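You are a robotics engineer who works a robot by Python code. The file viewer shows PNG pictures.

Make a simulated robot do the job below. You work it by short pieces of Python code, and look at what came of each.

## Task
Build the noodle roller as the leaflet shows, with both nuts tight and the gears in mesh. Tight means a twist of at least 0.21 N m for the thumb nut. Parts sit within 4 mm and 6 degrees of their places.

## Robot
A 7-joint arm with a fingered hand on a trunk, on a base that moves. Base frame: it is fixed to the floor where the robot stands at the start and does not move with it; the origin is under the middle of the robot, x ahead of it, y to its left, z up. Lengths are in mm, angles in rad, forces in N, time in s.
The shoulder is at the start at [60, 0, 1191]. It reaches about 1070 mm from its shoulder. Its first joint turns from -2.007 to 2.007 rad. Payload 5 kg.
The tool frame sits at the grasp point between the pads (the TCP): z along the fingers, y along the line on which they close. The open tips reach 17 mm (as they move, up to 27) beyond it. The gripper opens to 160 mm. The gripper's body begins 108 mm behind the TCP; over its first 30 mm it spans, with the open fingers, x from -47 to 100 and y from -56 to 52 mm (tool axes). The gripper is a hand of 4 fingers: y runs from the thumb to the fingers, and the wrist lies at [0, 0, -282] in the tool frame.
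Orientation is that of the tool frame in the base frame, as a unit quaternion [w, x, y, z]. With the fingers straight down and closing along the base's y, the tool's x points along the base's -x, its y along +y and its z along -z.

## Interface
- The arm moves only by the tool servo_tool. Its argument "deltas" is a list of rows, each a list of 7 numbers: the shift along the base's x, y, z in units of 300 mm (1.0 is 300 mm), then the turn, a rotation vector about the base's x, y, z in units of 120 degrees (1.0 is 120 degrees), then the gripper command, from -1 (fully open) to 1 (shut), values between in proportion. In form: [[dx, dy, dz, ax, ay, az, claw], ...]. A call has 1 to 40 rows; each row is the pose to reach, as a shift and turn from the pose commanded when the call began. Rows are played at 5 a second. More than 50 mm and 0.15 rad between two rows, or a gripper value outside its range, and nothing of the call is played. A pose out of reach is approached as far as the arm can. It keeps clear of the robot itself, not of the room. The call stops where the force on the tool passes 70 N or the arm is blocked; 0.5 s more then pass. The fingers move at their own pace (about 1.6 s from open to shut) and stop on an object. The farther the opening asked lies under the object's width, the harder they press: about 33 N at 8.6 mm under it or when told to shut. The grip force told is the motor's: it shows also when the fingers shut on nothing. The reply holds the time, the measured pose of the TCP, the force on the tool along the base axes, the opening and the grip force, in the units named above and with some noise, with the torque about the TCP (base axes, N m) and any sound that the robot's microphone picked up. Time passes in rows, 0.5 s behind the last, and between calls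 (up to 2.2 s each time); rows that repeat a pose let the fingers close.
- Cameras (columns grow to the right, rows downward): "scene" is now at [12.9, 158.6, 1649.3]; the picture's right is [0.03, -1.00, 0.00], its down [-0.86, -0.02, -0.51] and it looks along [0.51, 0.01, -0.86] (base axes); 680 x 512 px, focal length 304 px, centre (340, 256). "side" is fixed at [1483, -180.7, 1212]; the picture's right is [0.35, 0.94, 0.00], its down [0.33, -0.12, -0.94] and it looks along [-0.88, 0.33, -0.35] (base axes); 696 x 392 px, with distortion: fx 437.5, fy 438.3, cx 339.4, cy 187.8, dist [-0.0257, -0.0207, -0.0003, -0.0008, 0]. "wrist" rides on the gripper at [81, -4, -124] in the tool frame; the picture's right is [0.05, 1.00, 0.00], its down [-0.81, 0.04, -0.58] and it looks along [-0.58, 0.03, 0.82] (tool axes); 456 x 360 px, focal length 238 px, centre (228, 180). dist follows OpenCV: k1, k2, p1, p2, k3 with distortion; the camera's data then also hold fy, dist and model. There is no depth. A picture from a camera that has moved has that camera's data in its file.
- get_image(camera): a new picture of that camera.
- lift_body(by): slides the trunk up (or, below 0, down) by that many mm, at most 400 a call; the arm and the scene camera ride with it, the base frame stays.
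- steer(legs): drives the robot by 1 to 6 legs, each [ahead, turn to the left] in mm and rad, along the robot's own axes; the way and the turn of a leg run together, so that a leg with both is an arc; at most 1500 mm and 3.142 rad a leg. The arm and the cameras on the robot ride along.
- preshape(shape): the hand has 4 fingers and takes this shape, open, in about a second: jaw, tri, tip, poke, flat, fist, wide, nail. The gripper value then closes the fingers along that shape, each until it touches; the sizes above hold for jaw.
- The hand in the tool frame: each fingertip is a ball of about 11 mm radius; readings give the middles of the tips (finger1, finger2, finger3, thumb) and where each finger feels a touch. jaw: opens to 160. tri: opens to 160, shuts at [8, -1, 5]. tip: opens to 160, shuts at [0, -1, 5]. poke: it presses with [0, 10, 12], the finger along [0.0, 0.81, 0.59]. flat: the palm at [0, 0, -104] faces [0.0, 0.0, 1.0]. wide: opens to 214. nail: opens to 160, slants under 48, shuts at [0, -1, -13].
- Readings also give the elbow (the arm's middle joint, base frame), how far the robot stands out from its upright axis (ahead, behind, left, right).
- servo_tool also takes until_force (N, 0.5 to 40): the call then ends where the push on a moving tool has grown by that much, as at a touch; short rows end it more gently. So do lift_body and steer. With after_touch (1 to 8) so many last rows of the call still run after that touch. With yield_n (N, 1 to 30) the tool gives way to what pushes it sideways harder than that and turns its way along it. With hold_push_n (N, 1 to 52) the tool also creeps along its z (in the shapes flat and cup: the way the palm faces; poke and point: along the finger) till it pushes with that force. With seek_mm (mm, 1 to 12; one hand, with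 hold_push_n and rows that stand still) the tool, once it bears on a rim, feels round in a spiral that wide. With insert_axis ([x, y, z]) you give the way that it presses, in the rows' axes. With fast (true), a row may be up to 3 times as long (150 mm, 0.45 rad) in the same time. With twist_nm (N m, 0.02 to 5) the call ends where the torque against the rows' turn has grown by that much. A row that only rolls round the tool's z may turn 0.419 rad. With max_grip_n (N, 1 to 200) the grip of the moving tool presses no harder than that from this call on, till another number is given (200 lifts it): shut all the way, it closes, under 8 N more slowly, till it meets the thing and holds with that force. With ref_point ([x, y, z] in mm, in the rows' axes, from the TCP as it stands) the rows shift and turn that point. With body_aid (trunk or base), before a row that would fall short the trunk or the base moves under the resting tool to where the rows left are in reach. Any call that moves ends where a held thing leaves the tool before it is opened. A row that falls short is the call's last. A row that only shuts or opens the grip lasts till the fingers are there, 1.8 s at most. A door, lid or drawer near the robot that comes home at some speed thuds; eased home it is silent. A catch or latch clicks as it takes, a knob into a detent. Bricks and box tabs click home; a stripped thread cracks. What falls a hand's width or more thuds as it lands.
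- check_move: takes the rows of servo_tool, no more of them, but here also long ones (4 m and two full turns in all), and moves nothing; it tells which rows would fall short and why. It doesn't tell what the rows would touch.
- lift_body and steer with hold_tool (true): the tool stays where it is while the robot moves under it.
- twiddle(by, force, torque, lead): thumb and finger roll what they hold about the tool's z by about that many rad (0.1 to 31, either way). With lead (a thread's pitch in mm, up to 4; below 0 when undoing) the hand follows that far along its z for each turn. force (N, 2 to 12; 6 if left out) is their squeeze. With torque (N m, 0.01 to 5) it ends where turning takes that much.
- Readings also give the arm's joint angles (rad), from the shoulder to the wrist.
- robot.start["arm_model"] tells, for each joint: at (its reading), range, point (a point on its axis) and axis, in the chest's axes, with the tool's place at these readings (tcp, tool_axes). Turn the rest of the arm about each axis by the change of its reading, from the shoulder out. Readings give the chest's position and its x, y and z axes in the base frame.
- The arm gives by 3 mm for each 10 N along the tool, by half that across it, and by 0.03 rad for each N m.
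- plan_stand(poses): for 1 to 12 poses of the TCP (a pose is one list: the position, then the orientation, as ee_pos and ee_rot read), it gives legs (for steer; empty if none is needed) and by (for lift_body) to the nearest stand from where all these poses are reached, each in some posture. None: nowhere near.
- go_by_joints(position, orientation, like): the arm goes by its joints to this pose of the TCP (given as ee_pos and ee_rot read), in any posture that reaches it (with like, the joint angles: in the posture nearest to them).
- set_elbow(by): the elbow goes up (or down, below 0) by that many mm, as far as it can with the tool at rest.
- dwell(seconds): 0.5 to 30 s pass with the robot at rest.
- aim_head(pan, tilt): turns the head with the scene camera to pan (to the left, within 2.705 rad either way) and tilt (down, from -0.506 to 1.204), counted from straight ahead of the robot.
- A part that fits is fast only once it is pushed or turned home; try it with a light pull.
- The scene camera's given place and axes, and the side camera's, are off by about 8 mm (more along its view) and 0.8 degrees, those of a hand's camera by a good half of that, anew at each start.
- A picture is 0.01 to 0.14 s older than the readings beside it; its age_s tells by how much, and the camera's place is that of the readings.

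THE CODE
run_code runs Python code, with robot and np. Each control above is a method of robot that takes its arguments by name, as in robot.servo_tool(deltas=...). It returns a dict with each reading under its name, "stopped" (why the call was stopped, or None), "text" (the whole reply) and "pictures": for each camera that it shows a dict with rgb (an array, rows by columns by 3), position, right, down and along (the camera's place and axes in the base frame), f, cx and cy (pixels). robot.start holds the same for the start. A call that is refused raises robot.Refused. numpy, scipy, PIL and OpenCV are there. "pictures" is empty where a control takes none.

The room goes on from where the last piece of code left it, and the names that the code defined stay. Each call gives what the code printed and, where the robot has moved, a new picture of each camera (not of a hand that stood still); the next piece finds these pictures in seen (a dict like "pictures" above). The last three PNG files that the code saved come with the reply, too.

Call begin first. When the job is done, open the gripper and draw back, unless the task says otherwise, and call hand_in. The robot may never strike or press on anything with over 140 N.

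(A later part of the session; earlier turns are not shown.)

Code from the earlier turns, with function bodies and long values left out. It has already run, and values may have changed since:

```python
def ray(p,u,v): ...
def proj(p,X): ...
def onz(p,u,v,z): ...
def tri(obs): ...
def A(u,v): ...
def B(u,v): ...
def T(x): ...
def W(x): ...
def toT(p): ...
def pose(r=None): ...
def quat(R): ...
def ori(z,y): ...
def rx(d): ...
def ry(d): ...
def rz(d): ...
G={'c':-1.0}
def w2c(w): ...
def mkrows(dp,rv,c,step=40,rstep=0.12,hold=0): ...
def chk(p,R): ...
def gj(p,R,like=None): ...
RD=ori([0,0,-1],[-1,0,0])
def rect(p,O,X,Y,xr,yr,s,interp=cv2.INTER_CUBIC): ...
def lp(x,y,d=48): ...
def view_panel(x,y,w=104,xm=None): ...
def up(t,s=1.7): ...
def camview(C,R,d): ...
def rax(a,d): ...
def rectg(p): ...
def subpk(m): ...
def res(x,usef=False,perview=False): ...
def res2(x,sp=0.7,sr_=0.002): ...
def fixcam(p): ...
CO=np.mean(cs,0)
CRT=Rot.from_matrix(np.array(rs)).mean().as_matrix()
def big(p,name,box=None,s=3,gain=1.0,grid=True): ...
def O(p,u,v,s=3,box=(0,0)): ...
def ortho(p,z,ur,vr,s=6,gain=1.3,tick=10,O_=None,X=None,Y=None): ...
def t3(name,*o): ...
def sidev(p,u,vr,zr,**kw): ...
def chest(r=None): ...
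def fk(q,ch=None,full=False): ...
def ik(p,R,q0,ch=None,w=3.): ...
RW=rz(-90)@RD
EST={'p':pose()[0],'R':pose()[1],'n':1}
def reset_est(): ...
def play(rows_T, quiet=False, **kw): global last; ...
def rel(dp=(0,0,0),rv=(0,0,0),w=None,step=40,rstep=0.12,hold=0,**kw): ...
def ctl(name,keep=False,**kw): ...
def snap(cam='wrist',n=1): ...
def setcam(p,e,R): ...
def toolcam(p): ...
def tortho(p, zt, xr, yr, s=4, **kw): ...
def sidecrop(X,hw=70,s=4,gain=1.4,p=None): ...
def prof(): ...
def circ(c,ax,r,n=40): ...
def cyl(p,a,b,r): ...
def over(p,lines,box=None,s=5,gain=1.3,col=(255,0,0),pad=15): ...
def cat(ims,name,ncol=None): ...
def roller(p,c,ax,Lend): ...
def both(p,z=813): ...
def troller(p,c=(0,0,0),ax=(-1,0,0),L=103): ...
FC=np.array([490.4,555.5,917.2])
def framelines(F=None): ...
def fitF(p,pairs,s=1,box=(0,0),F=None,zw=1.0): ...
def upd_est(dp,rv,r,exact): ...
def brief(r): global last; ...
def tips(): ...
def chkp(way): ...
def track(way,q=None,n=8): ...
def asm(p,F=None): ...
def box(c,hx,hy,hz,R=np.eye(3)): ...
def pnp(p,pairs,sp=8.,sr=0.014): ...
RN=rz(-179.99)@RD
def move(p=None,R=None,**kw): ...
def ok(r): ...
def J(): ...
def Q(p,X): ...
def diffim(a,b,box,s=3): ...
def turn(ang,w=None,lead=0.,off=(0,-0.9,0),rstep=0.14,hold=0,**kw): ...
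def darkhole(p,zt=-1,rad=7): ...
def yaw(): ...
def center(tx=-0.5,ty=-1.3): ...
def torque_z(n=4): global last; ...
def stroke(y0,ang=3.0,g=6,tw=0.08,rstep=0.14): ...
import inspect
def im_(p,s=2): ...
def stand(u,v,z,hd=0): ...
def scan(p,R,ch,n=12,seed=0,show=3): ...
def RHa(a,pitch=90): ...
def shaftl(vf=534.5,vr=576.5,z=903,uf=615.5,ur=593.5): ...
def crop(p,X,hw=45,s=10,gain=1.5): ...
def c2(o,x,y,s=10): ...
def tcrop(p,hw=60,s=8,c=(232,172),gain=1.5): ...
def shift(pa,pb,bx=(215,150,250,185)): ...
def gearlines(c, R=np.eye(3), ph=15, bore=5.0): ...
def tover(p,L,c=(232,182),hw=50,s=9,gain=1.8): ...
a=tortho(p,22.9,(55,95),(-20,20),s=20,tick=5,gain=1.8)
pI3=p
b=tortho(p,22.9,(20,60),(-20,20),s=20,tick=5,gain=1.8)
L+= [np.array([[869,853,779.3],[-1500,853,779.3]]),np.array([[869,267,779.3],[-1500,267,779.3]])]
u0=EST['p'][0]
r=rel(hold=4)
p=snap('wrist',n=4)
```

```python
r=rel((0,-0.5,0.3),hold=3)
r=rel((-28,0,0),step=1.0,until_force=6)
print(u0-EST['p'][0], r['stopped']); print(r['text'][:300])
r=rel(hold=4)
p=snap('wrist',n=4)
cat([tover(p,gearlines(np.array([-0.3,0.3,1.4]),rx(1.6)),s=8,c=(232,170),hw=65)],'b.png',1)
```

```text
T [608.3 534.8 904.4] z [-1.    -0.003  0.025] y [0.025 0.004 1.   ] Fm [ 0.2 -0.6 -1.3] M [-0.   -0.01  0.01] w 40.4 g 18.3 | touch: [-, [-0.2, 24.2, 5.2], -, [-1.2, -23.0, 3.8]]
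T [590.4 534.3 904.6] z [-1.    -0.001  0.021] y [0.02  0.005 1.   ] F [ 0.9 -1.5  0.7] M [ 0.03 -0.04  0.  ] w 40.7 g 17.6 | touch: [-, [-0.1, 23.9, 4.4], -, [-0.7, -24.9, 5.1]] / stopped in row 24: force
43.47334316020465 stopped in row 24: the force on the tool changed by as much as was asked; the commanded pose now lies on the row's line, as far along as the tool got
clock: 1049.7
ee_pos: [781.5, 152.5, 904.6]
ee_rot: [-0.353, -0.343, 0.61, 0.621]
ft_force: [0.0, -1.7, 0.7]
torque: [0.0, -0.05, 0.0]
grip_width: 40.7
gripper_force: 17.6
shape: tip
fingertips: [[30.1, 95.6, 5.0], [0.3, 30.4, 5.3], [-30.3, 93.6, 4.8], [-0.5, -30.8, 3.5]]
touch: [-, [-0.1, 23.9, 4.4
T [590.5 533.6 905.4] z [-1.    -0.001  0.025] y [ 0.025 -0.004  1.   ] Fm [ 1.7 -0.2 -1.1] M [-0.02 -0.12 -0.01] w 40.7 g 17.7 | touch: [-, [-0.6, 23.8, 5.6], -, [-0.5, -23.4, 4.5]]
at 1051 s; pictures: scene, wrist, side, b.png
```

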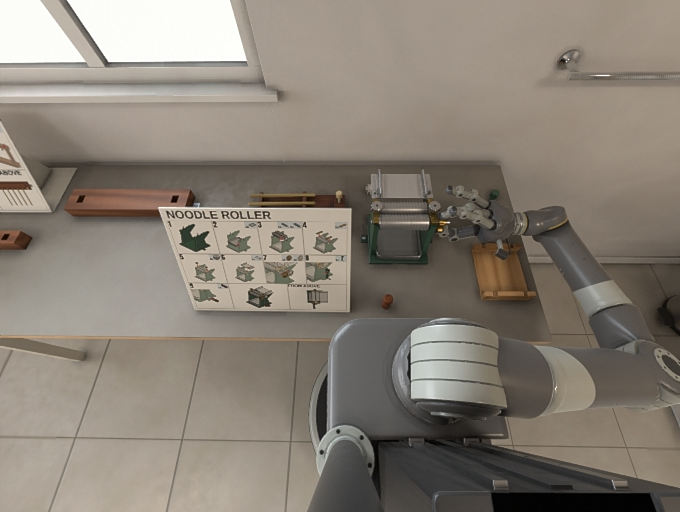

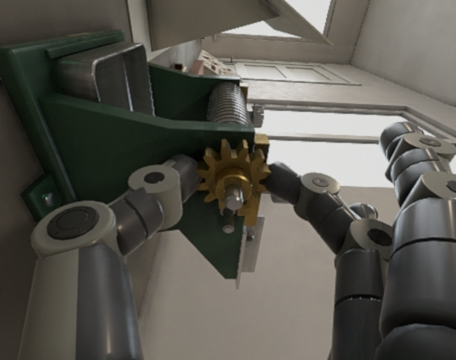

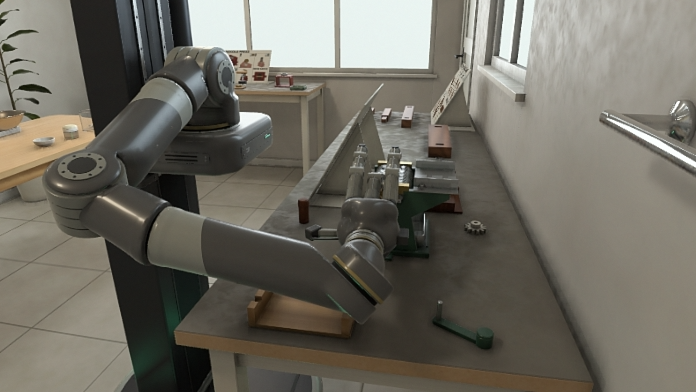

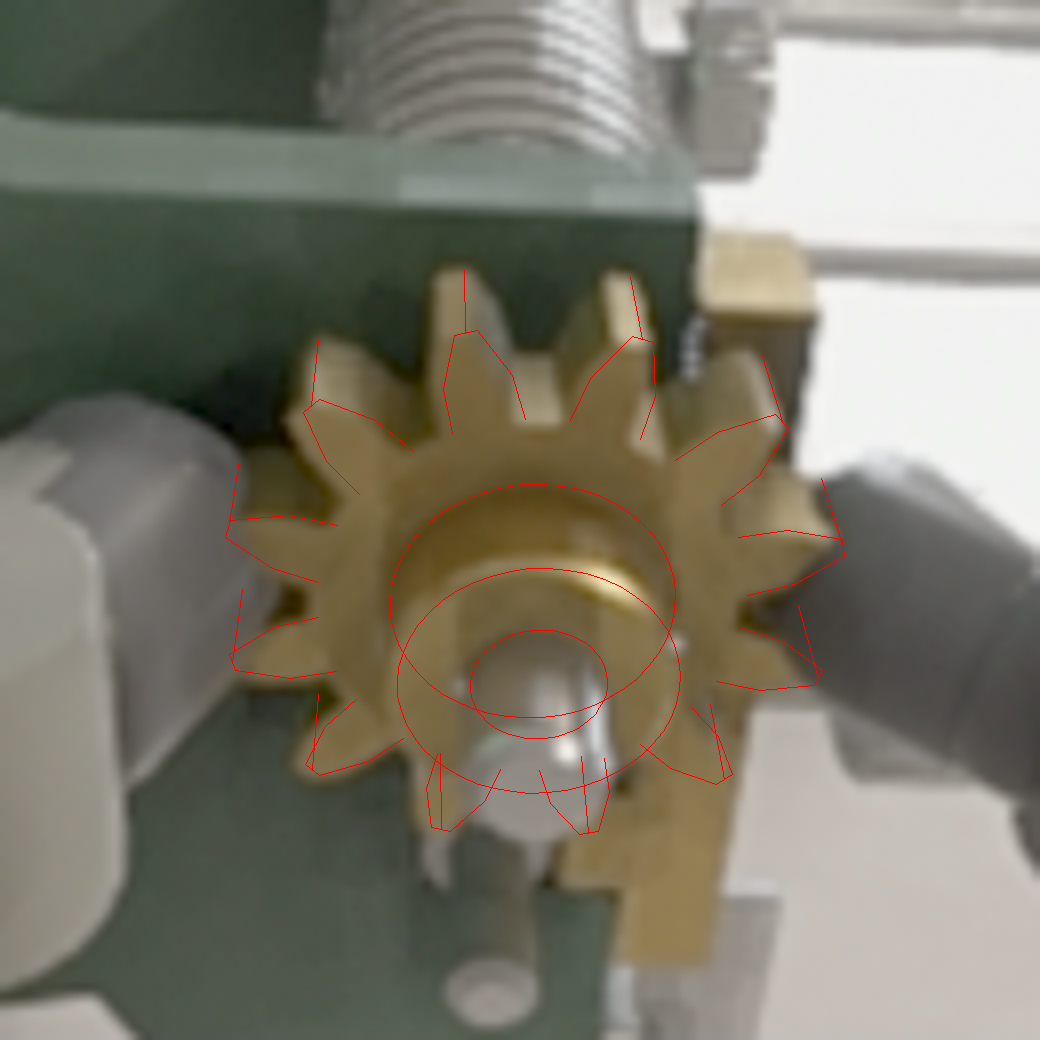

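```python
r=rel((1.0,0,0),hold=1)
r=rel(w=46,hold=3)
r=rel(w=54,hold=2)
r=rel((21,0,0),step=4,hold=1); ok(r)
r=rel(w=26,hold=6)
p=snap('wrist',n=4)
a=tover(p,gearlines(np.array([-0.3,0.3,23.4]),rx(1.6)),s=7,c=(232,160),hw=60)
u1=EST['p'][0]
r=rel((-16,0,0),step=0.8,until_force=8)
print(u1-EST['p'][0], r['stopped']); print([l for l in r['text'].split('\n') if 'sound' in l])
r=rel(hold=3)
p=snap('wrist',n=4)
cat([a,tover(p,gearlines(np.array([-0.3,0.0,18]),rx(1.6)),s=7,c=(232,160),hw=60)],'b.png',2)
```

```text
T [590.7 533.6 905.2] z [-1.    -0.002  0.028] y [ 0.028 -0.003  1.   ] F [ 0.8  0.  -0.8] M [ 0.01 -0.04 -0.02] w 40.7 g 18.4 | touch: [-, [0.3, 23.4, 5.6], -, [-1.4, -23.6, 4.9]]
T [591.  533.6 905.3] z [-1.    -0.     0.028] y [ 0.028 -0.005  1.   ] Fm [ 0.9 -0.2 -0.3] M [ 0.02 -0.01  0.  ] w 45.1 g 0.1 | touch: [-, [0.0, 22.5, 5.8], -, [-2.3, -31.3, 10.6]]
T [590.8 533.7 905.2] z [-1.    -0.     0.028] y [ 0.028 -0.005  1.   ] Fm [ 0.5 -0.   0.1] M [-0.01 -0.01 -0.04] w 56.9 g 0.0 | touch: [-, -, -, [-4.7, -46.3, 17.5]]
T [610.2 535.2 903.4] z [-1.    -0.     0.028] y [ 0.028 -0.005  1.   ] F [-0.2  0.9 -0.7] M [-0.03 -0.03  0.02] w 53.5 g 0.1 | 
T [610.  533.9 904.8] z [-1.    -0.     0.028] y [ 0.028 -0.005  1.   ] Fm [-0.1  0.2  0.2] M [-0.02 -0.02 -0.01] w 24.4 g 0.0 | 
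T [600.9 534.6 905.5] z [-0.999  0.     0.032] y [ 0.032 -0.004  0.999] F [5.4 0.2 0.9] M [-0.    0.12 -0.03] w 24.4 g 0.1 | touch: [-, [-1.1, 21.7, 19.0], -, -] / heard: snap / stopped in row 20: force
10.476727227529523 stopped in row 20: the force on the tool changed by as much as was asked; the commanded pose now lies on the row's line, as far along as the tool got
[]
T [600.8 534.7 905.3] z [-0.999  0.     0.032] y [ 0.032 -0.004  0.999] Fm [ 4.4 -0.1  0.3] M [ 0.02  0.06 -0.01] w 25.6 g 0.1 | touch: [-, [-1.1, 21.7, 18.7], -, -]
at 1063 s; pictures: scene, wrist, side, b.png
```

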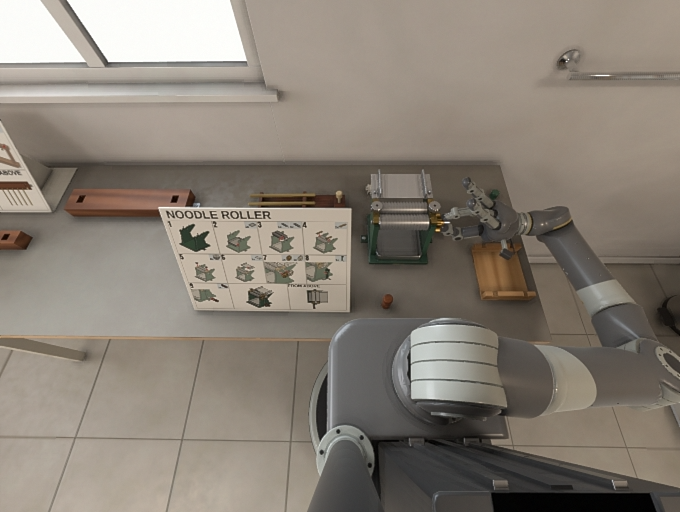

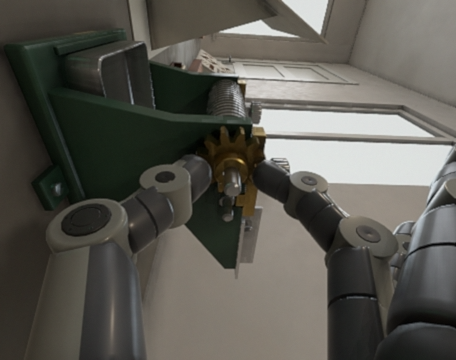

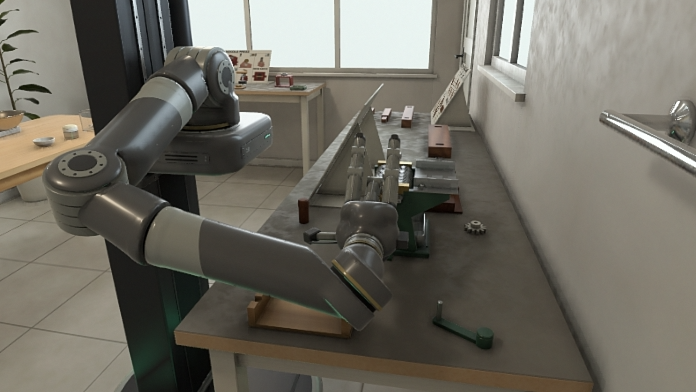

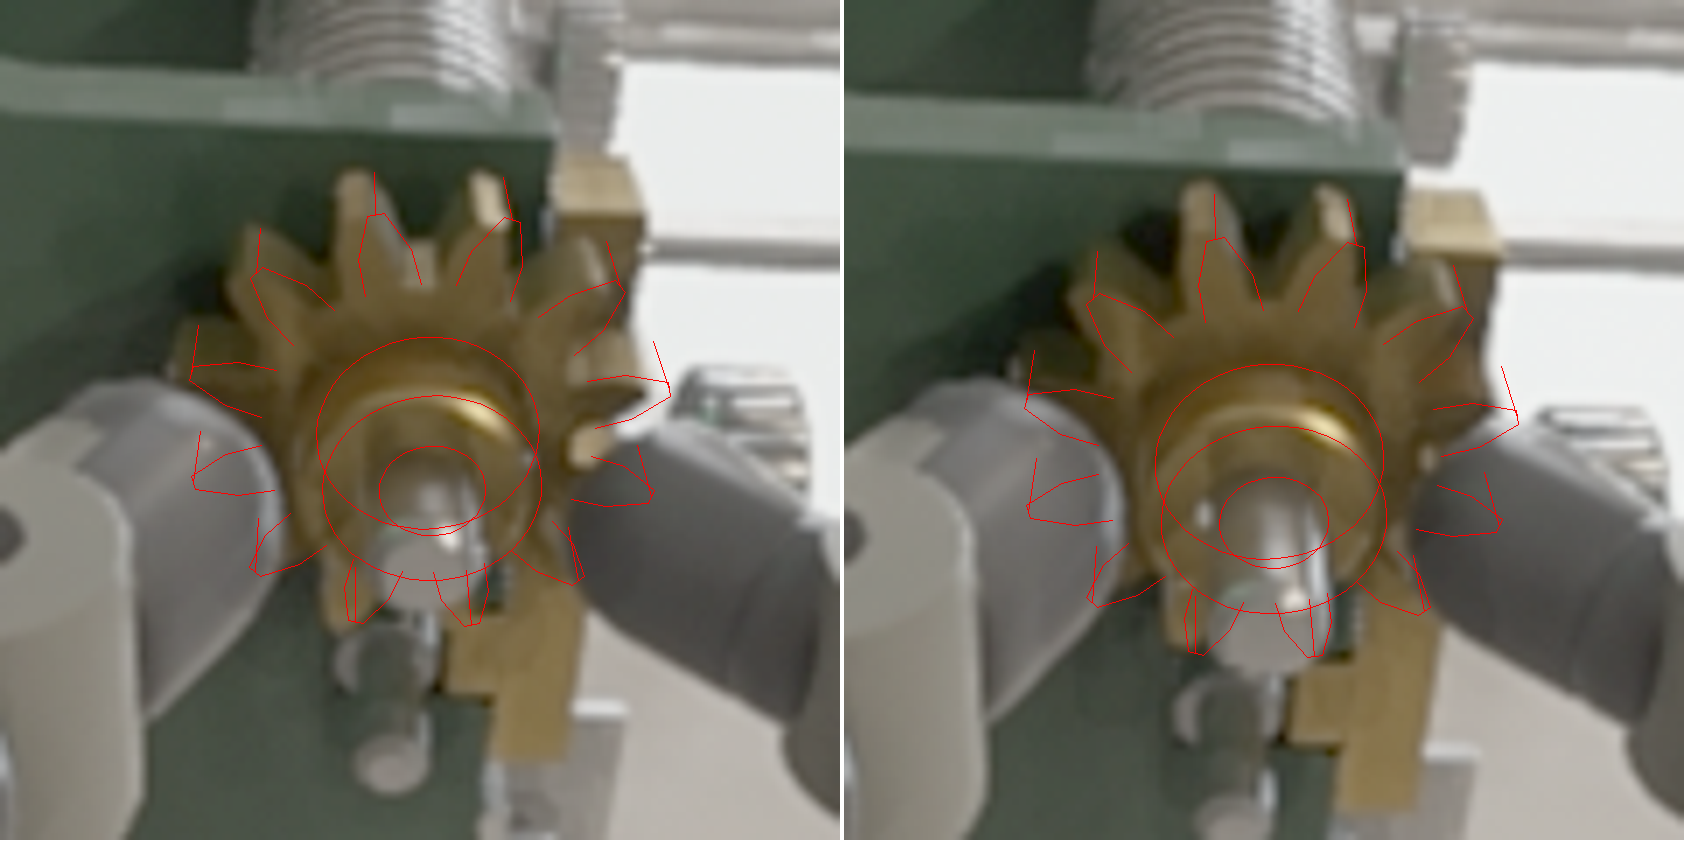

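```python
r=rel((0.8,0,0),hold=2)
r=rel(w=0,hold=8,max_grip_n=8)
u1=EST['p'][0]
r=rel((5,0,0),step=0.5,until_force=2.5)
print(EST['p'][0]-u1, r['stopped'])
r=rel(hold=3)
r=rel((-1,0,0),hold=1)
r=rel(w=40,hold=4)
r=rel((45,0,0),step=8); ok(r)
r=move((650,580,904),RHa(15),w=80,step=10,hold=2); ok(r); J()
p=snap('wrist',n=6); pBG=p
cat([sidev(p,582,(495,600),(865,945),s=14)],'a.png',1)
```

```text
T [600.8 534.7 905.2] z [-0.999  0.     0.032] y [ 0.032 -0.004  0.999] Fm [ 2.8 -0.   0.4] M [ 0.03  0.07 -0.01] w 25.7 g 0.2 | touch: [-, [-1.1, 21.4, 19.0], -, -]
T [601.1 534.6 905.5] z [-1.     0.001  0.031] y [ 0.031 -0.003  1.   ] Fm [ 3.7 -0.   1.4] M [-0.   -0.01 -0.03] w 15.5 g 8.1 | touch: [-, [0.0, 10.7, 9.2], -, [-0.5, -18.6, 14.8]]
T [603.  534.7 903.3] z [-1.    0.    0.03] y [ 0.03  -0.002  1.   ] F [-2.  -0.4  0.7] M [ 0.    0.01 -0.01] w 15.4 g 7.7 | touch: [-, [-0.4, 9.2, 9.3], -, [-1.0, -20.1, 16.2]]
4.311578944957205 None
T [603.6 534.7 903.3] z [-1.    0.    0.03] y [ 0.03  -0.002  1.   ] Fm [-2.3 -0.4  0.5] M [ 0.01  0.01 -0.01] w 15.4 g 8.2 | touch: [-, [0.1, 10.2, 8.4], -, [-1.8, -20.3, 16.0]]
T [603.3 534.8 902.8] z [-1.     0.001  0.029] y [ 0.029 -0.003  1.   ] F [-0.6 -0.4  1.2] M [0.01 0.05 0.02] w 15.8 g 8.1 | touch: [-, [0.8, 10.7, 9.0], -, [-1.4, -20.8, 16.2]]
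T [603.6 534.7 902.8] z [-1.     0.001  0.029] y [ 0.029 -0.003  1.   ] Fm [-0.  -0.1  0.3] M [-0.03  0.04  0.01] w 38.5 g 0.1 | 
T [648.9 535.8 904.4] z [-1.     0.001  0.029] y [ 0.029 -0.003  1.   ] F [-0.5  0.8  0.4] M [-0.02 -0.01  0.02] w 38.5 g 0.1 | 
T [650.5 580.9 904.6] z [-1.    -0.005 -0.005] y [-0.006  0.261  0.965] Fm [ 0.2  0.  -0.3] M [-0.    0.02  0.04] w 79.7 g 0.1 | 
J [1.508, 1.777, 1.297, 1.374, -0.85, 2.012, -2.281] elbow [ 869.  214. 1030.] chest [ 495.   88. 1119.]
at 1075 s; pictures: scene, wrist, side, a.png
```

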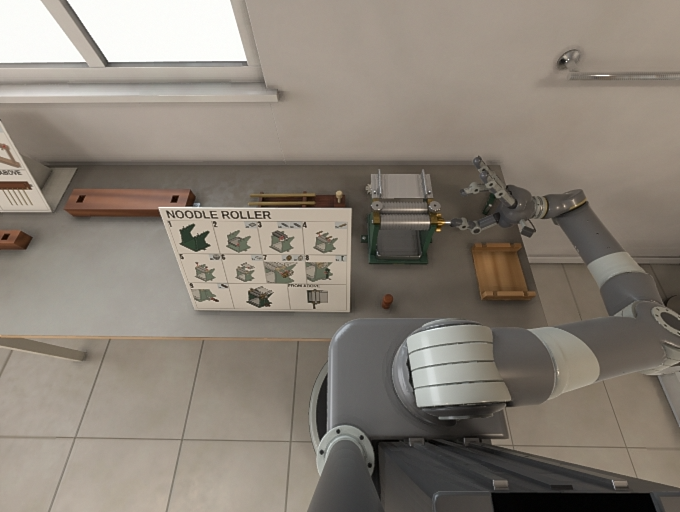

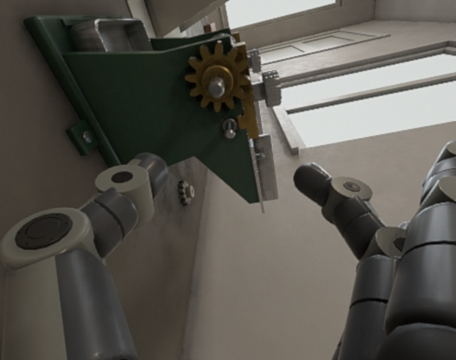

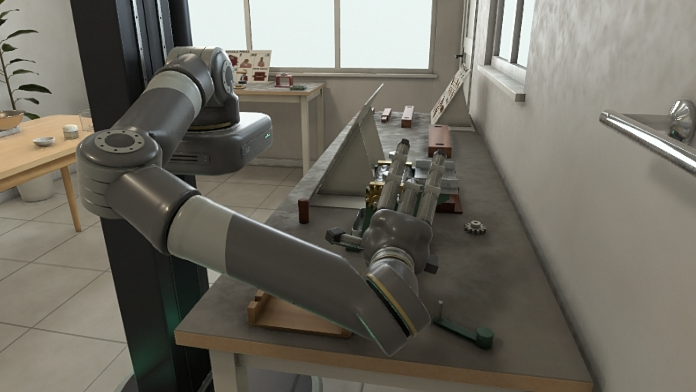

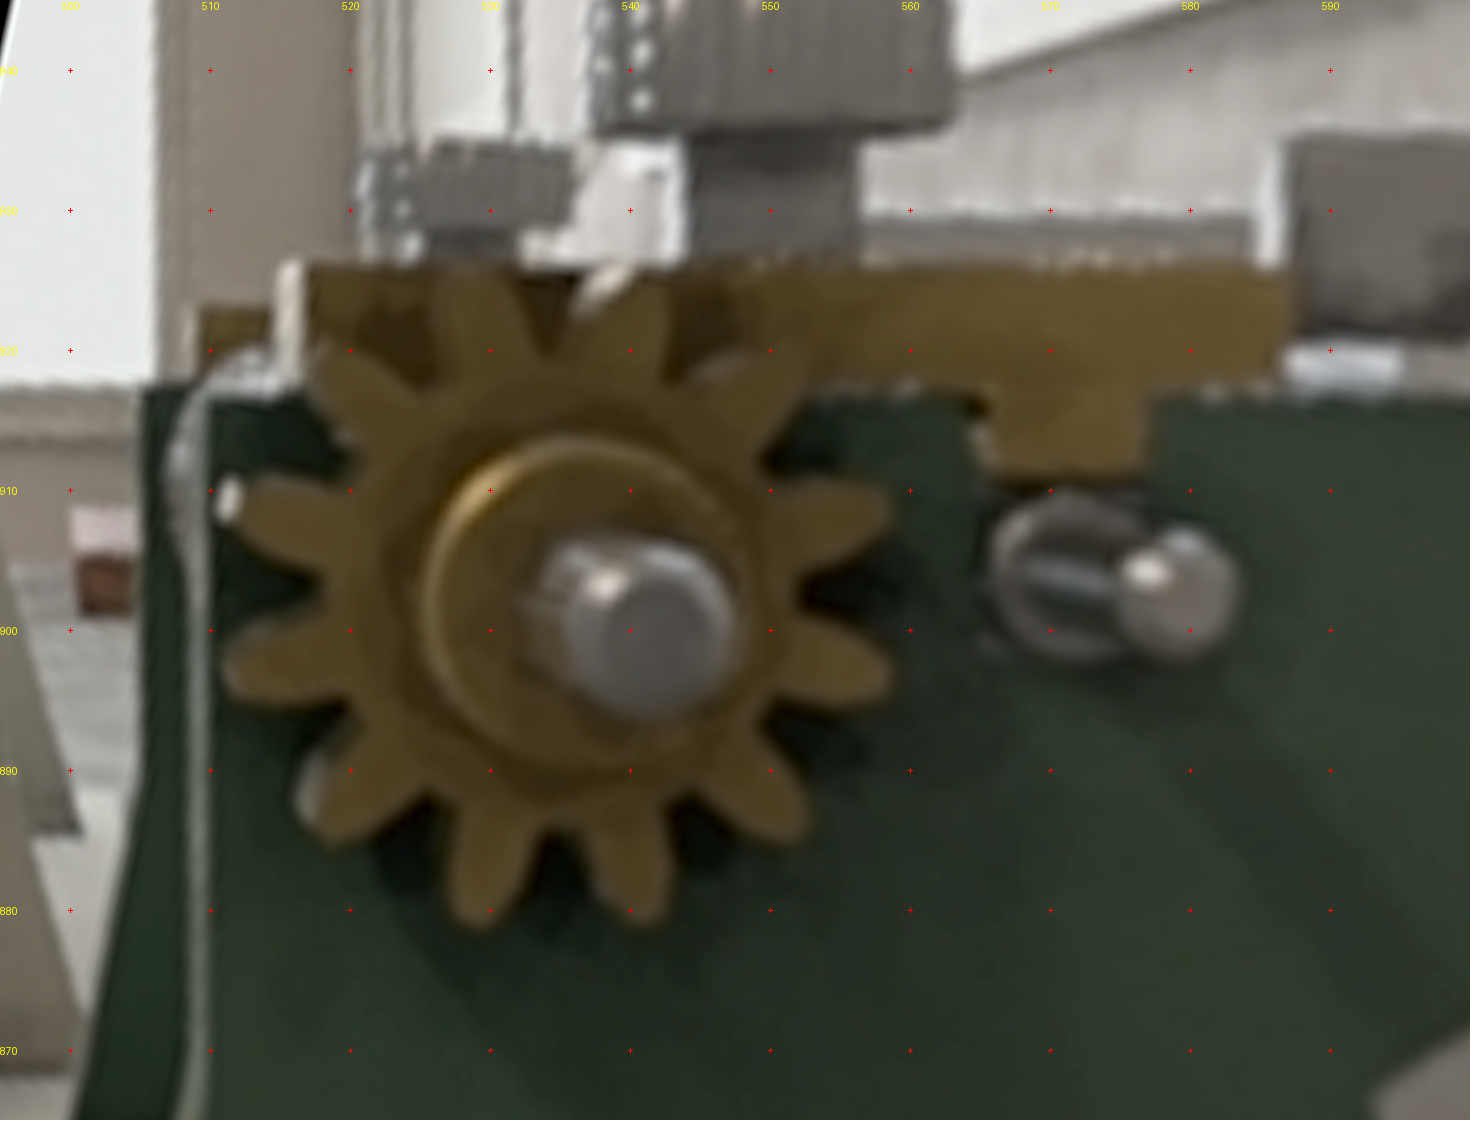

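```python
way=[((680,560,930),RHa(30,80)),((700,535,980),RHa(30,55)),((700,540,1040),RHa(30,20))]
for p_,R_ in way:
    r=move(p_,R_,step=30,w=34,quiet=True); ok(r)
r=ctl('set_elbow',by=110); J(); reset_est()
Rw=rx(-6)@RN
print(Rw[:,2])
way=[((600,620,1030),RW),((500,660,1030),RN),((427,743,1000),Rw)]
print(chkp(way+[((427,743,808),Rw),((650,748,808),Rw)]))
for p_,R_ in way:
    r=move(p_,R_,step=30); ok(r); J()
r=move((427,743,880),Rw,step=10,until_force=4,hold=1); ok(r); J()
p=snap('wrist',n=4)
cat([ortho(p,800,(390,465),(705,780),s=10),sidecrop((427,743,960),75,6)],'a.png',2)
```

```text
T [ 699.4  540.  1040.9] z [-0.344  0.001 -0.939] y [-0.812  0.501  0.298] F [0.8 0.  1.3] M [-0.04  0.01  0.02] w 33.1 g 0.1 | 
J [1.339, 0.365, 0.806, 1.859, -0.368, 1.428, -2.004] elbow [ 648.  215. 1472.] chest [ 495.   87. 1119.]
[ 0.    -0.105 -0.995]
every row is in reach
T [ 599.7  620.5 1028. ] z [-0.004 -0.007 -1.   ] y [-0.002  1.    -0.007] F [0.3 1.2 0.9] M [0.04 0.03 0.01] w 33.1 g 0.1 | 
J [0.771, 0.295, 0.627, 1.88, -0.534, 1.22, -0.387] elbow [ 576.  267. 1478.] chest [ 495.   87. 1119.]
T [ 499.6  659.8 1030.6] z [ 0.002 -0.005 -1.   ] y [ 1.    -0.003  0.002] F [0.7 0.6 0. ] M [-0.01  0.02  0.02] w 33.1 g 0.1 | 
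J [0.384, 0.332, 0.433, 1.791, -0.501, 1.243, 1.346] elbow [ 534.  302. 1474.] chest [ 495.   87. 1118.]
T [ 427.1  742.5 1000.2] z [ 0.001 -0.104 -0.995] y [ 1.    -0.004  0.001] F [-0.3  0.4  0.8] M [-0.01 -0.01 -0.02] w 33.1 g 0.0 | 
J [0.159, 0.649, 0.389, 1.388, -0.66, 1.492, 1.405] elbow [ 516.  409. 1405.] chest [ 495.   87. 1118.]
T [427.  743.3 880.7] z [-0.001 -0.103 -0.995] y [ 1.    -0.005 -0.   ] F [-0.1 -0.2  0.1] M [-0.01  0.   -0.02] w 33.1 g 0.2 | 
J [0.159, 0.794, 0.379, 1.477, -0.63, 1.215, 1.546] elbow [ 528.  446. 1364.] chest [ 495.   87. 1119.]
at 1094 s; pictures: scene, wrist, side, a.png
```

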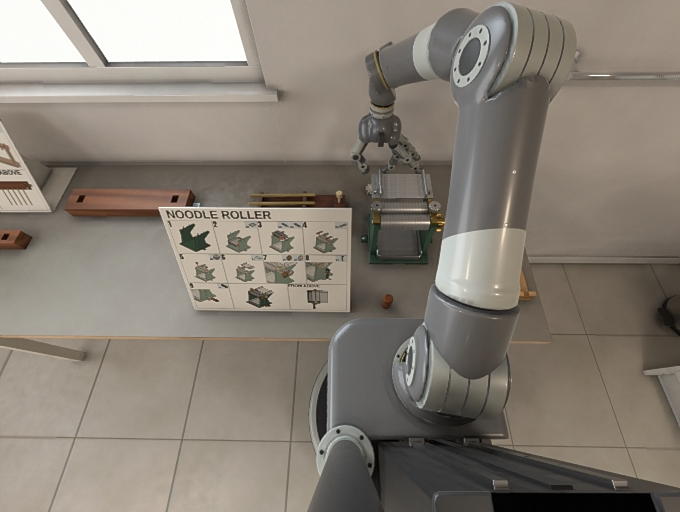

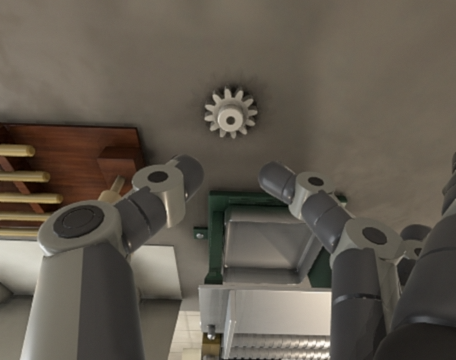

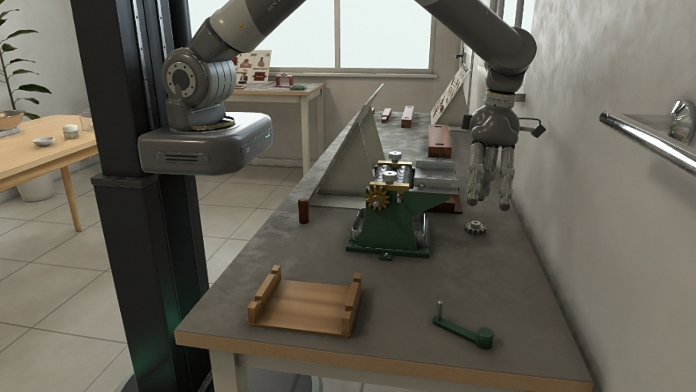

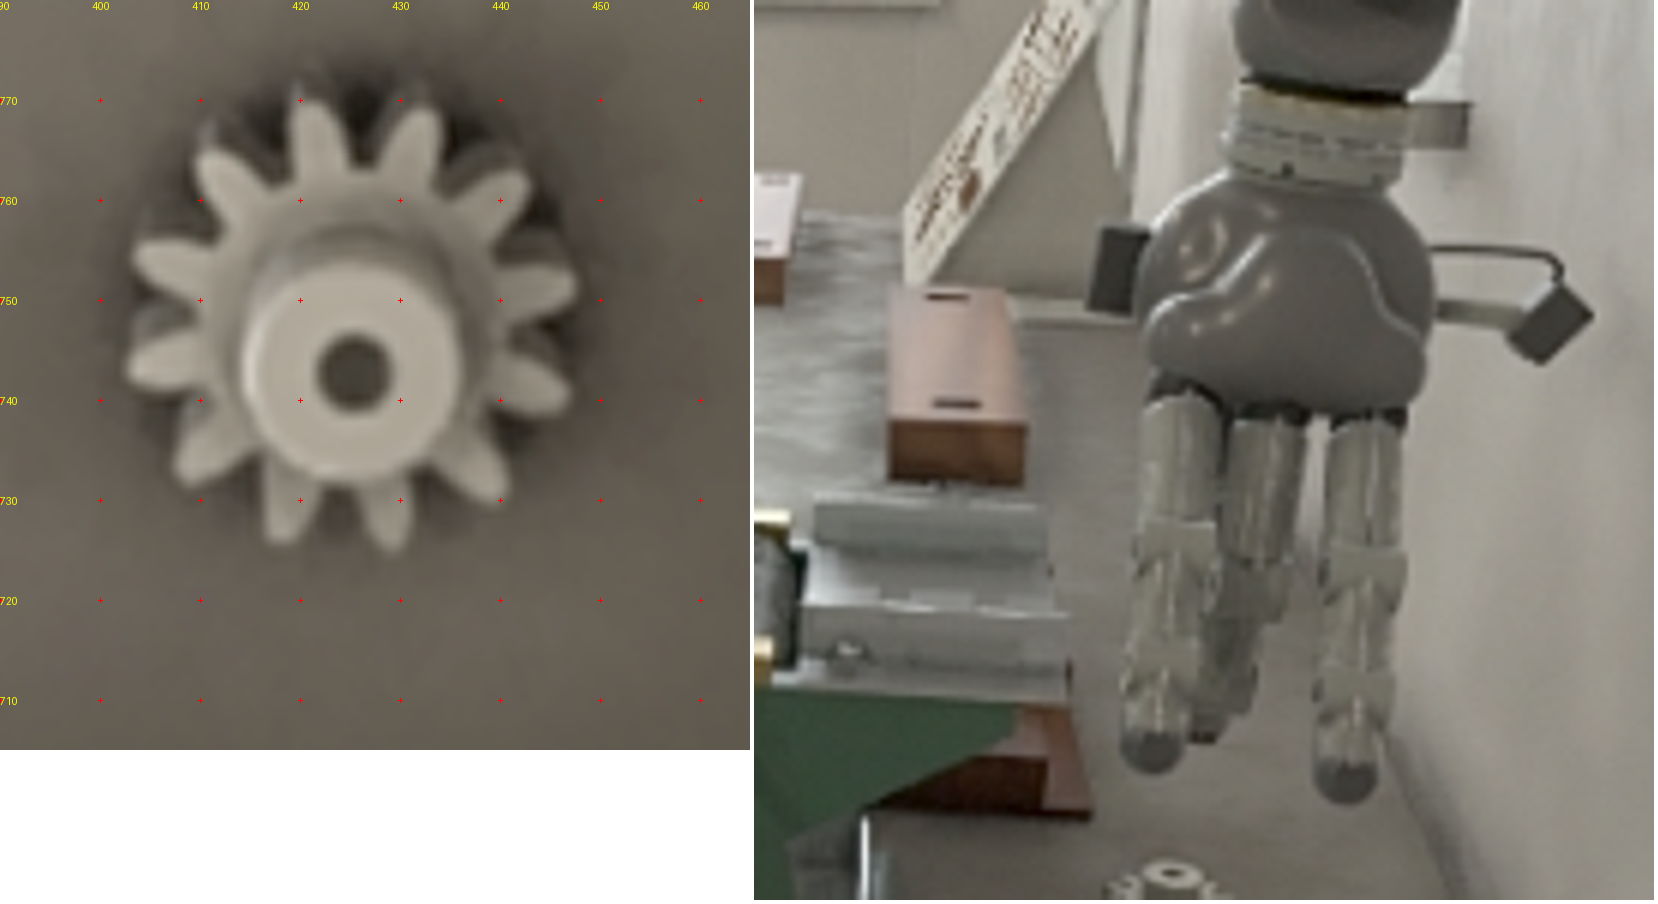

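```python
hub=np.array([425.4,742.8,800.0])
tp=hub-Rw@np.array([0,-0.7,8.0])
r=move(tp+[0,0,18],Rw,w=28,step=6,until_force=3,hold=1); ok(r)
p=snap('wrist',n=4)
a=ortho(p,800,(390,465),(705,780),s=10); print(EST['p'],tp)
cat([a,sidecrop((427,743,900),75,6)],'a.png',2)
```

```text
T [425.5 742.7 825.5] z [ 0.001 -0.104 -0.995] y [1.    0.007 0.001] F [0.7 0.8 0.6] M [-0.01 -0.03  0.03] w 27.2 g 0.0 | 
[425.981 743.458 825.865] [426.1   743.636 807.956]
at 1096 s; pictures: scene, wrist, side, a.png
```

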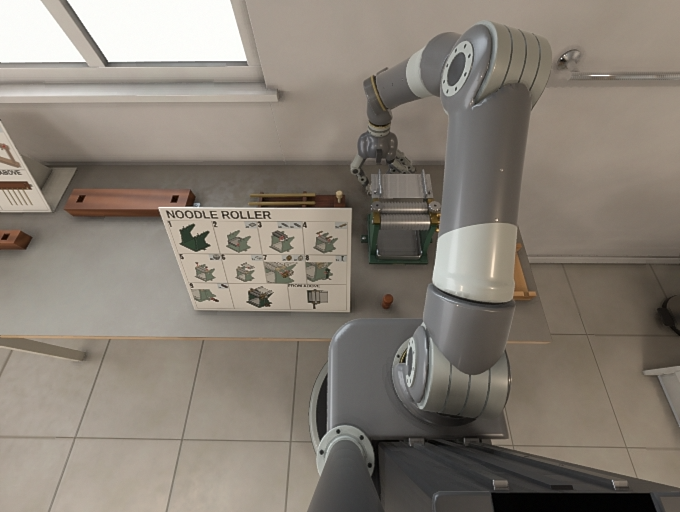

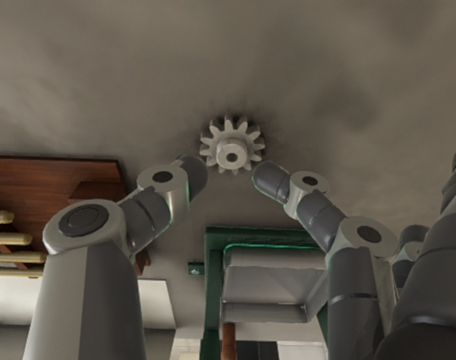

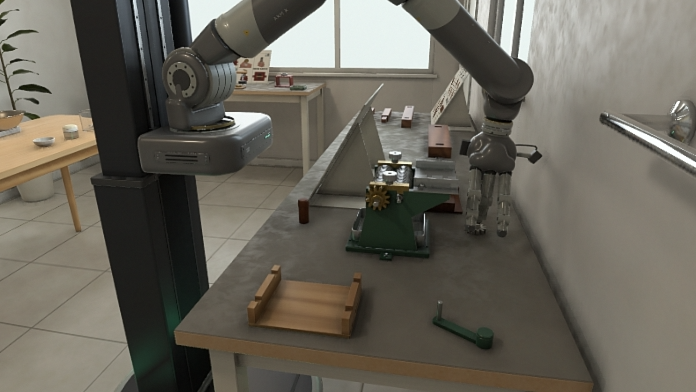

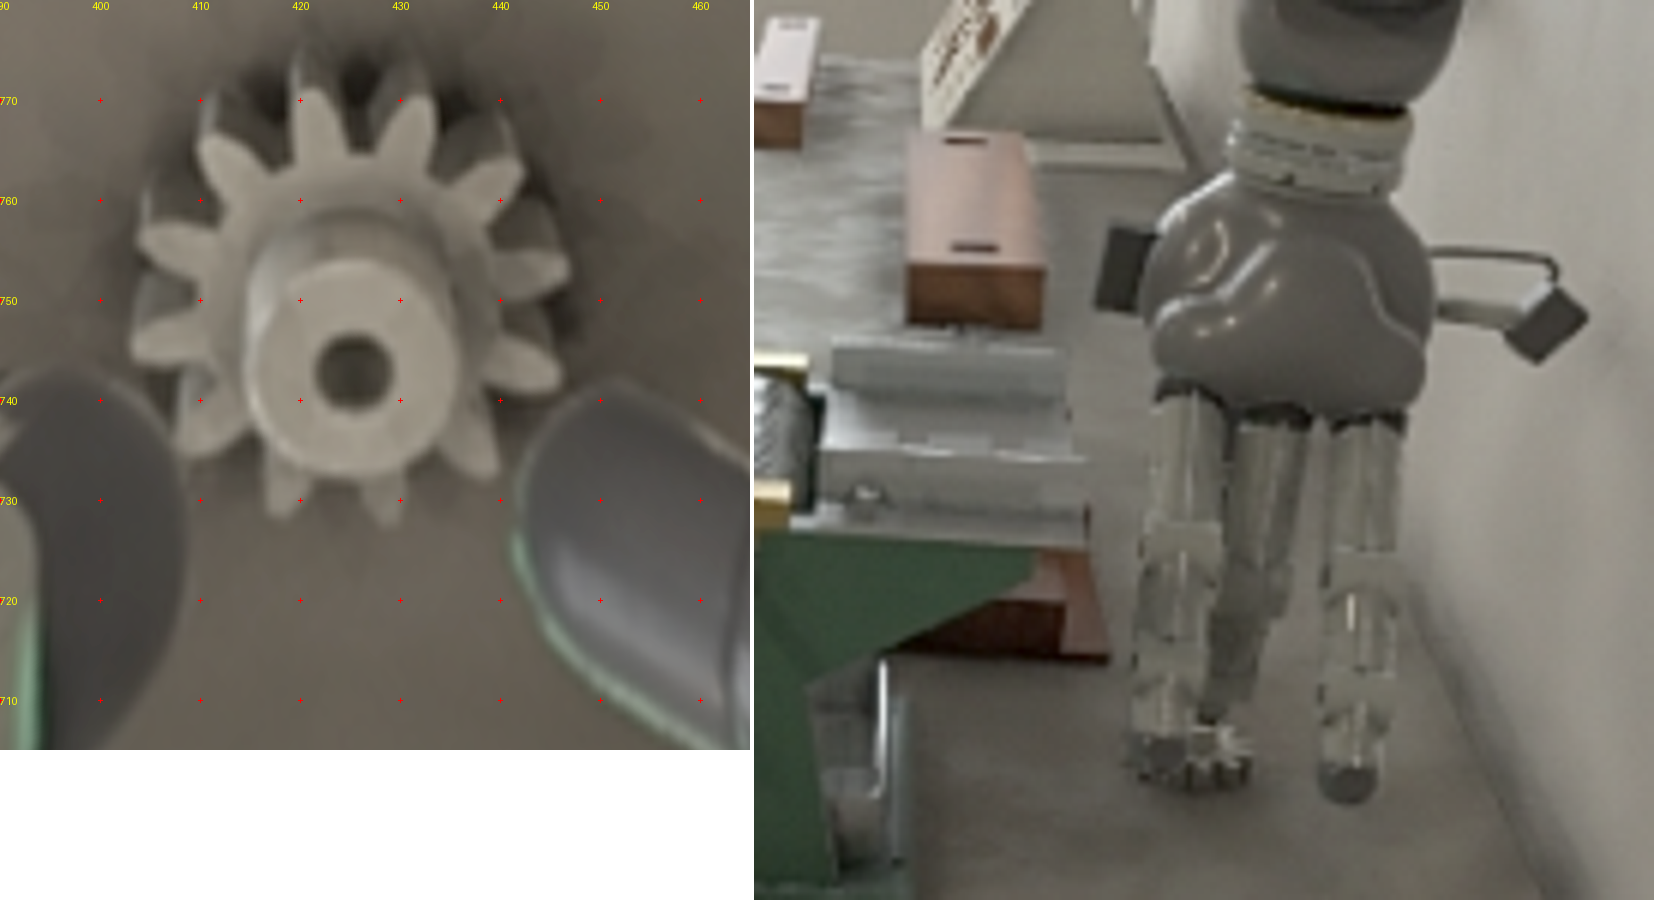

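```python
r=rel((0,0,-12),step=4,until_force=3); ok(r)
r=rel((0,0,-10),step=1.0,until_force=2.5)
r=rel((0,0,0.4),w=0,hold=9,max_grip_n=4); tips()
r=rel((0,0,1.0),hold=2)
p0=snap('wrist',n=3)
r=rel((100,2,0),step=5,until_force=5); ok(r)
pa=snap('wrist',n=3)
r=rel((130,0,0),step=5,until_force=5); ok(r); J()
pb=snap('wrist',n=3)
cat([tcrop(p0,s=5),tcrop(pa,s=5),tcrop(pb,s=5)],'a.png',3)
```

```text
T [426.3 743.6 814. ] z [ 0.001 -0.104 -0.995] y [1.    0.007 0.001] F [-0.3 -0.4 -0.3] M [-0.02  0.03  0.02] w 27.2 g 0.0 | 
T [425.9 742.7 807.5] z [ 0.002 -0.102 -0.995] y [1.    0.007 0.002] F [0.2 0.1 2. ] M [ 0.02 -0.01 -0.01] w 27.9 g 0.0 | touch: [-, [5.4, 21.3, 17.8], -, -] / stopped in row 9: force
T [425.7 742.8 808. ] z [ 0.001 -0.104 -0.995] y [1.    0.007 0.001] Fm [-0.4  0.2  0.6] M [ 0.01 -0.02  0.  ] w 16.8 g 3.9 | touch: [-, [-1.2, 11.4, 8.8], -, [-0.1, -11.7, 8.9]]
tips [[30.1, 105.4, -1.3], [-0.2, 18.7, 5.5], [-29.7, 106.3, -0.8], [-0.1, -20.4, 4.0]]
T [426.9 742.2 811.2] z [ 0.001 -0.104 -0.995] y [1.    0.007 0.001] Fm [ 0.1  0.1 -0.5] M [ 0.02  0.   -0.05] w 16.7 g 3.6 | touch: [-, [-0.6, 11.5, 9.6], -, [1.0, -11.8, 8.7]]
T [526.  746.4 811. ] z [ 0.001 -0.104 -0.995] y [1.    0.007 0.001] F [0.7 0.3 0.5] M [0.01 0.01 0.01] w 16.7 g 3.9 | touch: [-, [-1.1, 11.3, 10.2], -, [1.0, -10.5, 9.0]]
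T [656.6 745.9 810.9] z [ 0.001 -0.104 -0.995] y [1.    0.007 0.001] F [-0.7 -0.6  3.4] M [0.01 0.04 0.02] w 16.4 g 4.0 | touch: [-, [-0.3, 10.2, 11.2], -, [1.0, -11.6, 11.4]]
J [0.461, 0.935, 0.305, 1.391, -0.641, 1.134, 1.213] elbow [ 625.  452. 1317.] chest [ 495.   87. 1118.]
at 1113 s; pictures: scene, wrist, side, a.png
```

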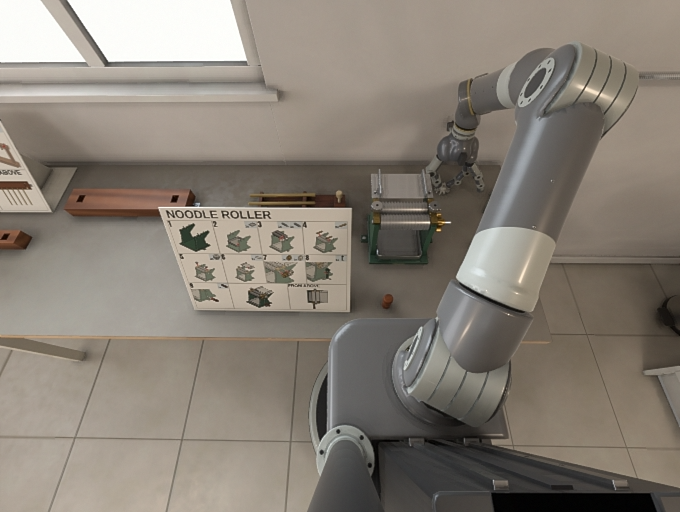

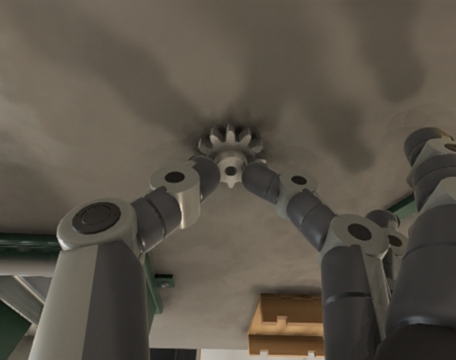

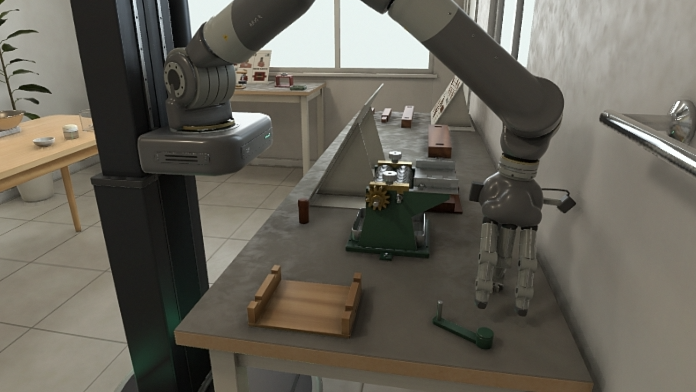

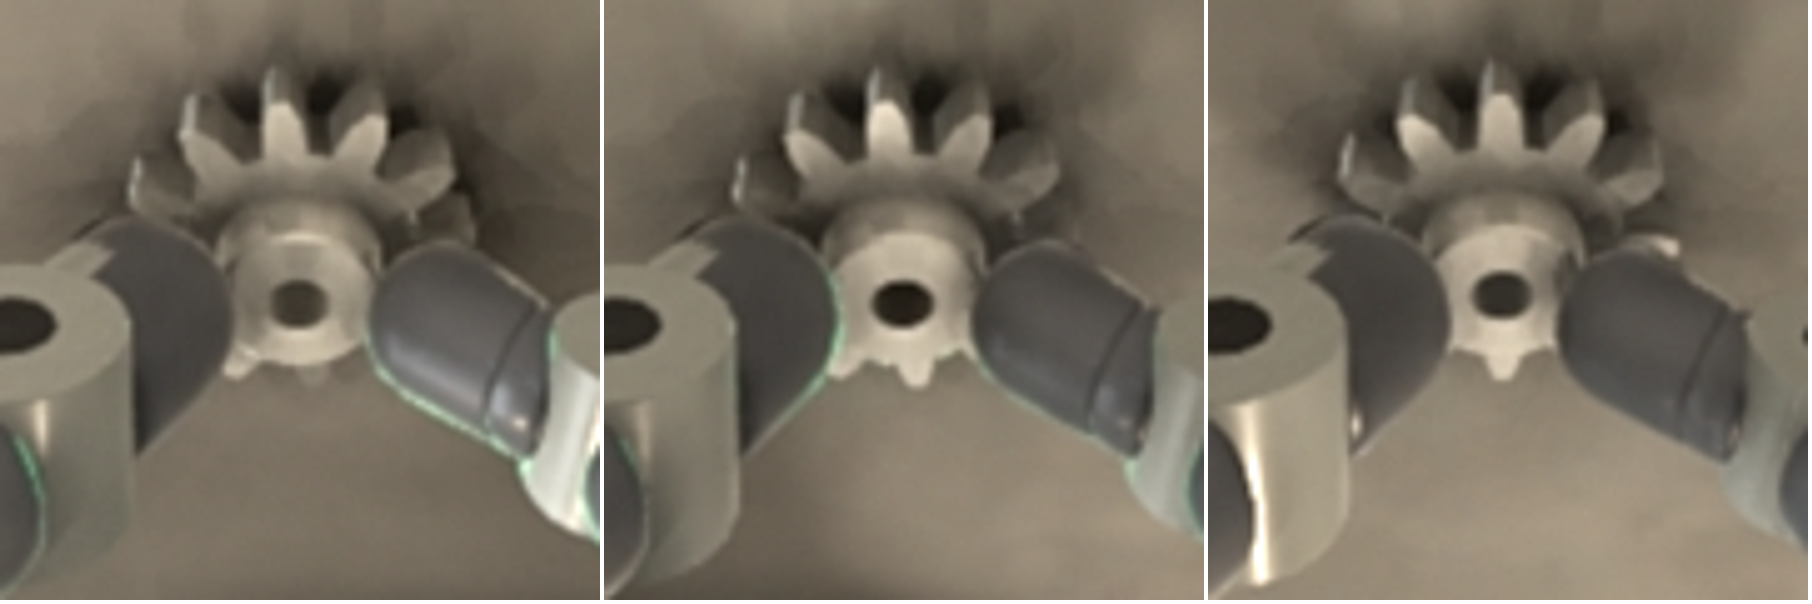

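```python
r=rel(w=30,hold=4)
r=rel((0,0,40),step=10); ok(r)
r=move((670,735,1000),RN,step=30); ok(r)
r=move((680,660,1010),RN,step=30); ok(r)
r=move((680,660,1010),RW,step=30); ok(r)
r=move((680,680,1000),RD,step=30); ok(r); J()
r=ctl('preshape',shape='nail'); G['c']=-1
r=move((690,760,990),RD,w=30,step=30); ok(r)
r=move((665,755,860),RD,step=20,hold=2,until_force=5); ok(r); J()
p=snap('wrist',n=4); pW1=p
cat([ortho(p,800,(620,690),(710,780),s=12),ortho(p,790,(620,690),(710,780),s=12)],'a.png',2)
```

```text
T [657.  745.6 809.2] z [ 0.001 -0.104 -0.995] y [1.    0.007 0.001] Fm [-0.4 -0.1  1. ] M [-0.01  0.02  0.  ] w 29.9 g 0.1 | 
T [656.6 745.4 850.7] z [ 0.001 -0.104 -0.995] y [1.    0.007 0.001] F [-0.5  0.3  0. ] M [ 0.02 -0.02  0.02] w 29.9 g 0.0 | 
T [ 670.5  736.5 1000.9] z [-0.001 -0.002 -1.   ] y [ 1.    -0.001 -0.001] F [0.9 0.4 0.2] M [-0.04  0.01  0.  ] w 29.9 g 0.1 | 
T [ 679.6  660.9 1010.3] z [ 0.001  0.002 -1.   ] y [ 1.    -0.001  0.001] F [-0.2  0.3  0.1] M [-0.01 -0.01  0.  ] w 29.9 g 0.1 | 
T [ 679.9  659.6 1009.6] z [ 0.001 -0.004 -1.   ] y [ 0.     1.    -0.004] F [ 0.1  0.5 -0.3] M [0.01 0.02 0.05] w 29.9 g 0.1 | 
T [ 679.7  679.8 1001. ] z [ 0.002 -0.001 -1.   ] y [-1.     0.001 -0.002] F [-0.2 -0.5 -0.5] M [ 0.02 -0.02 -0.01] w 29.9 g 0.0 | 
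J [1.018, 0.644, 0.939, 1.648, -0.941, 1.351, -1.873] elbow [ 690.  306. 1416.] chest [ 495.   87. 1119.]
T [ 679.7  679.6 1001. ] z [ 0.002 -0.001 -1.   ] y [-1.     0.004 -0.002] F [ 0.   0.4 -0.2] M [-0.03  0.01  0.02] w 159.3 g 0.1 | 
T [691.2 762.3 988.7] z [-0.004  0.    -1.   ] y [-1.    -0.003  0.004] F [-0.2 -0.2 -0.1] M [-0.02  0.03  0.  ] w 88.7 g 0.1 | 
T [665.2 754.5 859.6] z [-0.003  0.002 -1.   ] y [-1.    -0.003  0.003] Fm [ 0.4  0.2 -0.2] M [ 0.01 -0.   -0.01] w 31.6 g 0.1 | 
J [0.791, 0.956, 0.791, 1.471, -1.073, 1.208, -1.716] elbow [ 709.  403. 1319.] chest [ 495.   87. 1119.]
at 1134 s; pictures: scene, wrist, side, a.png
```

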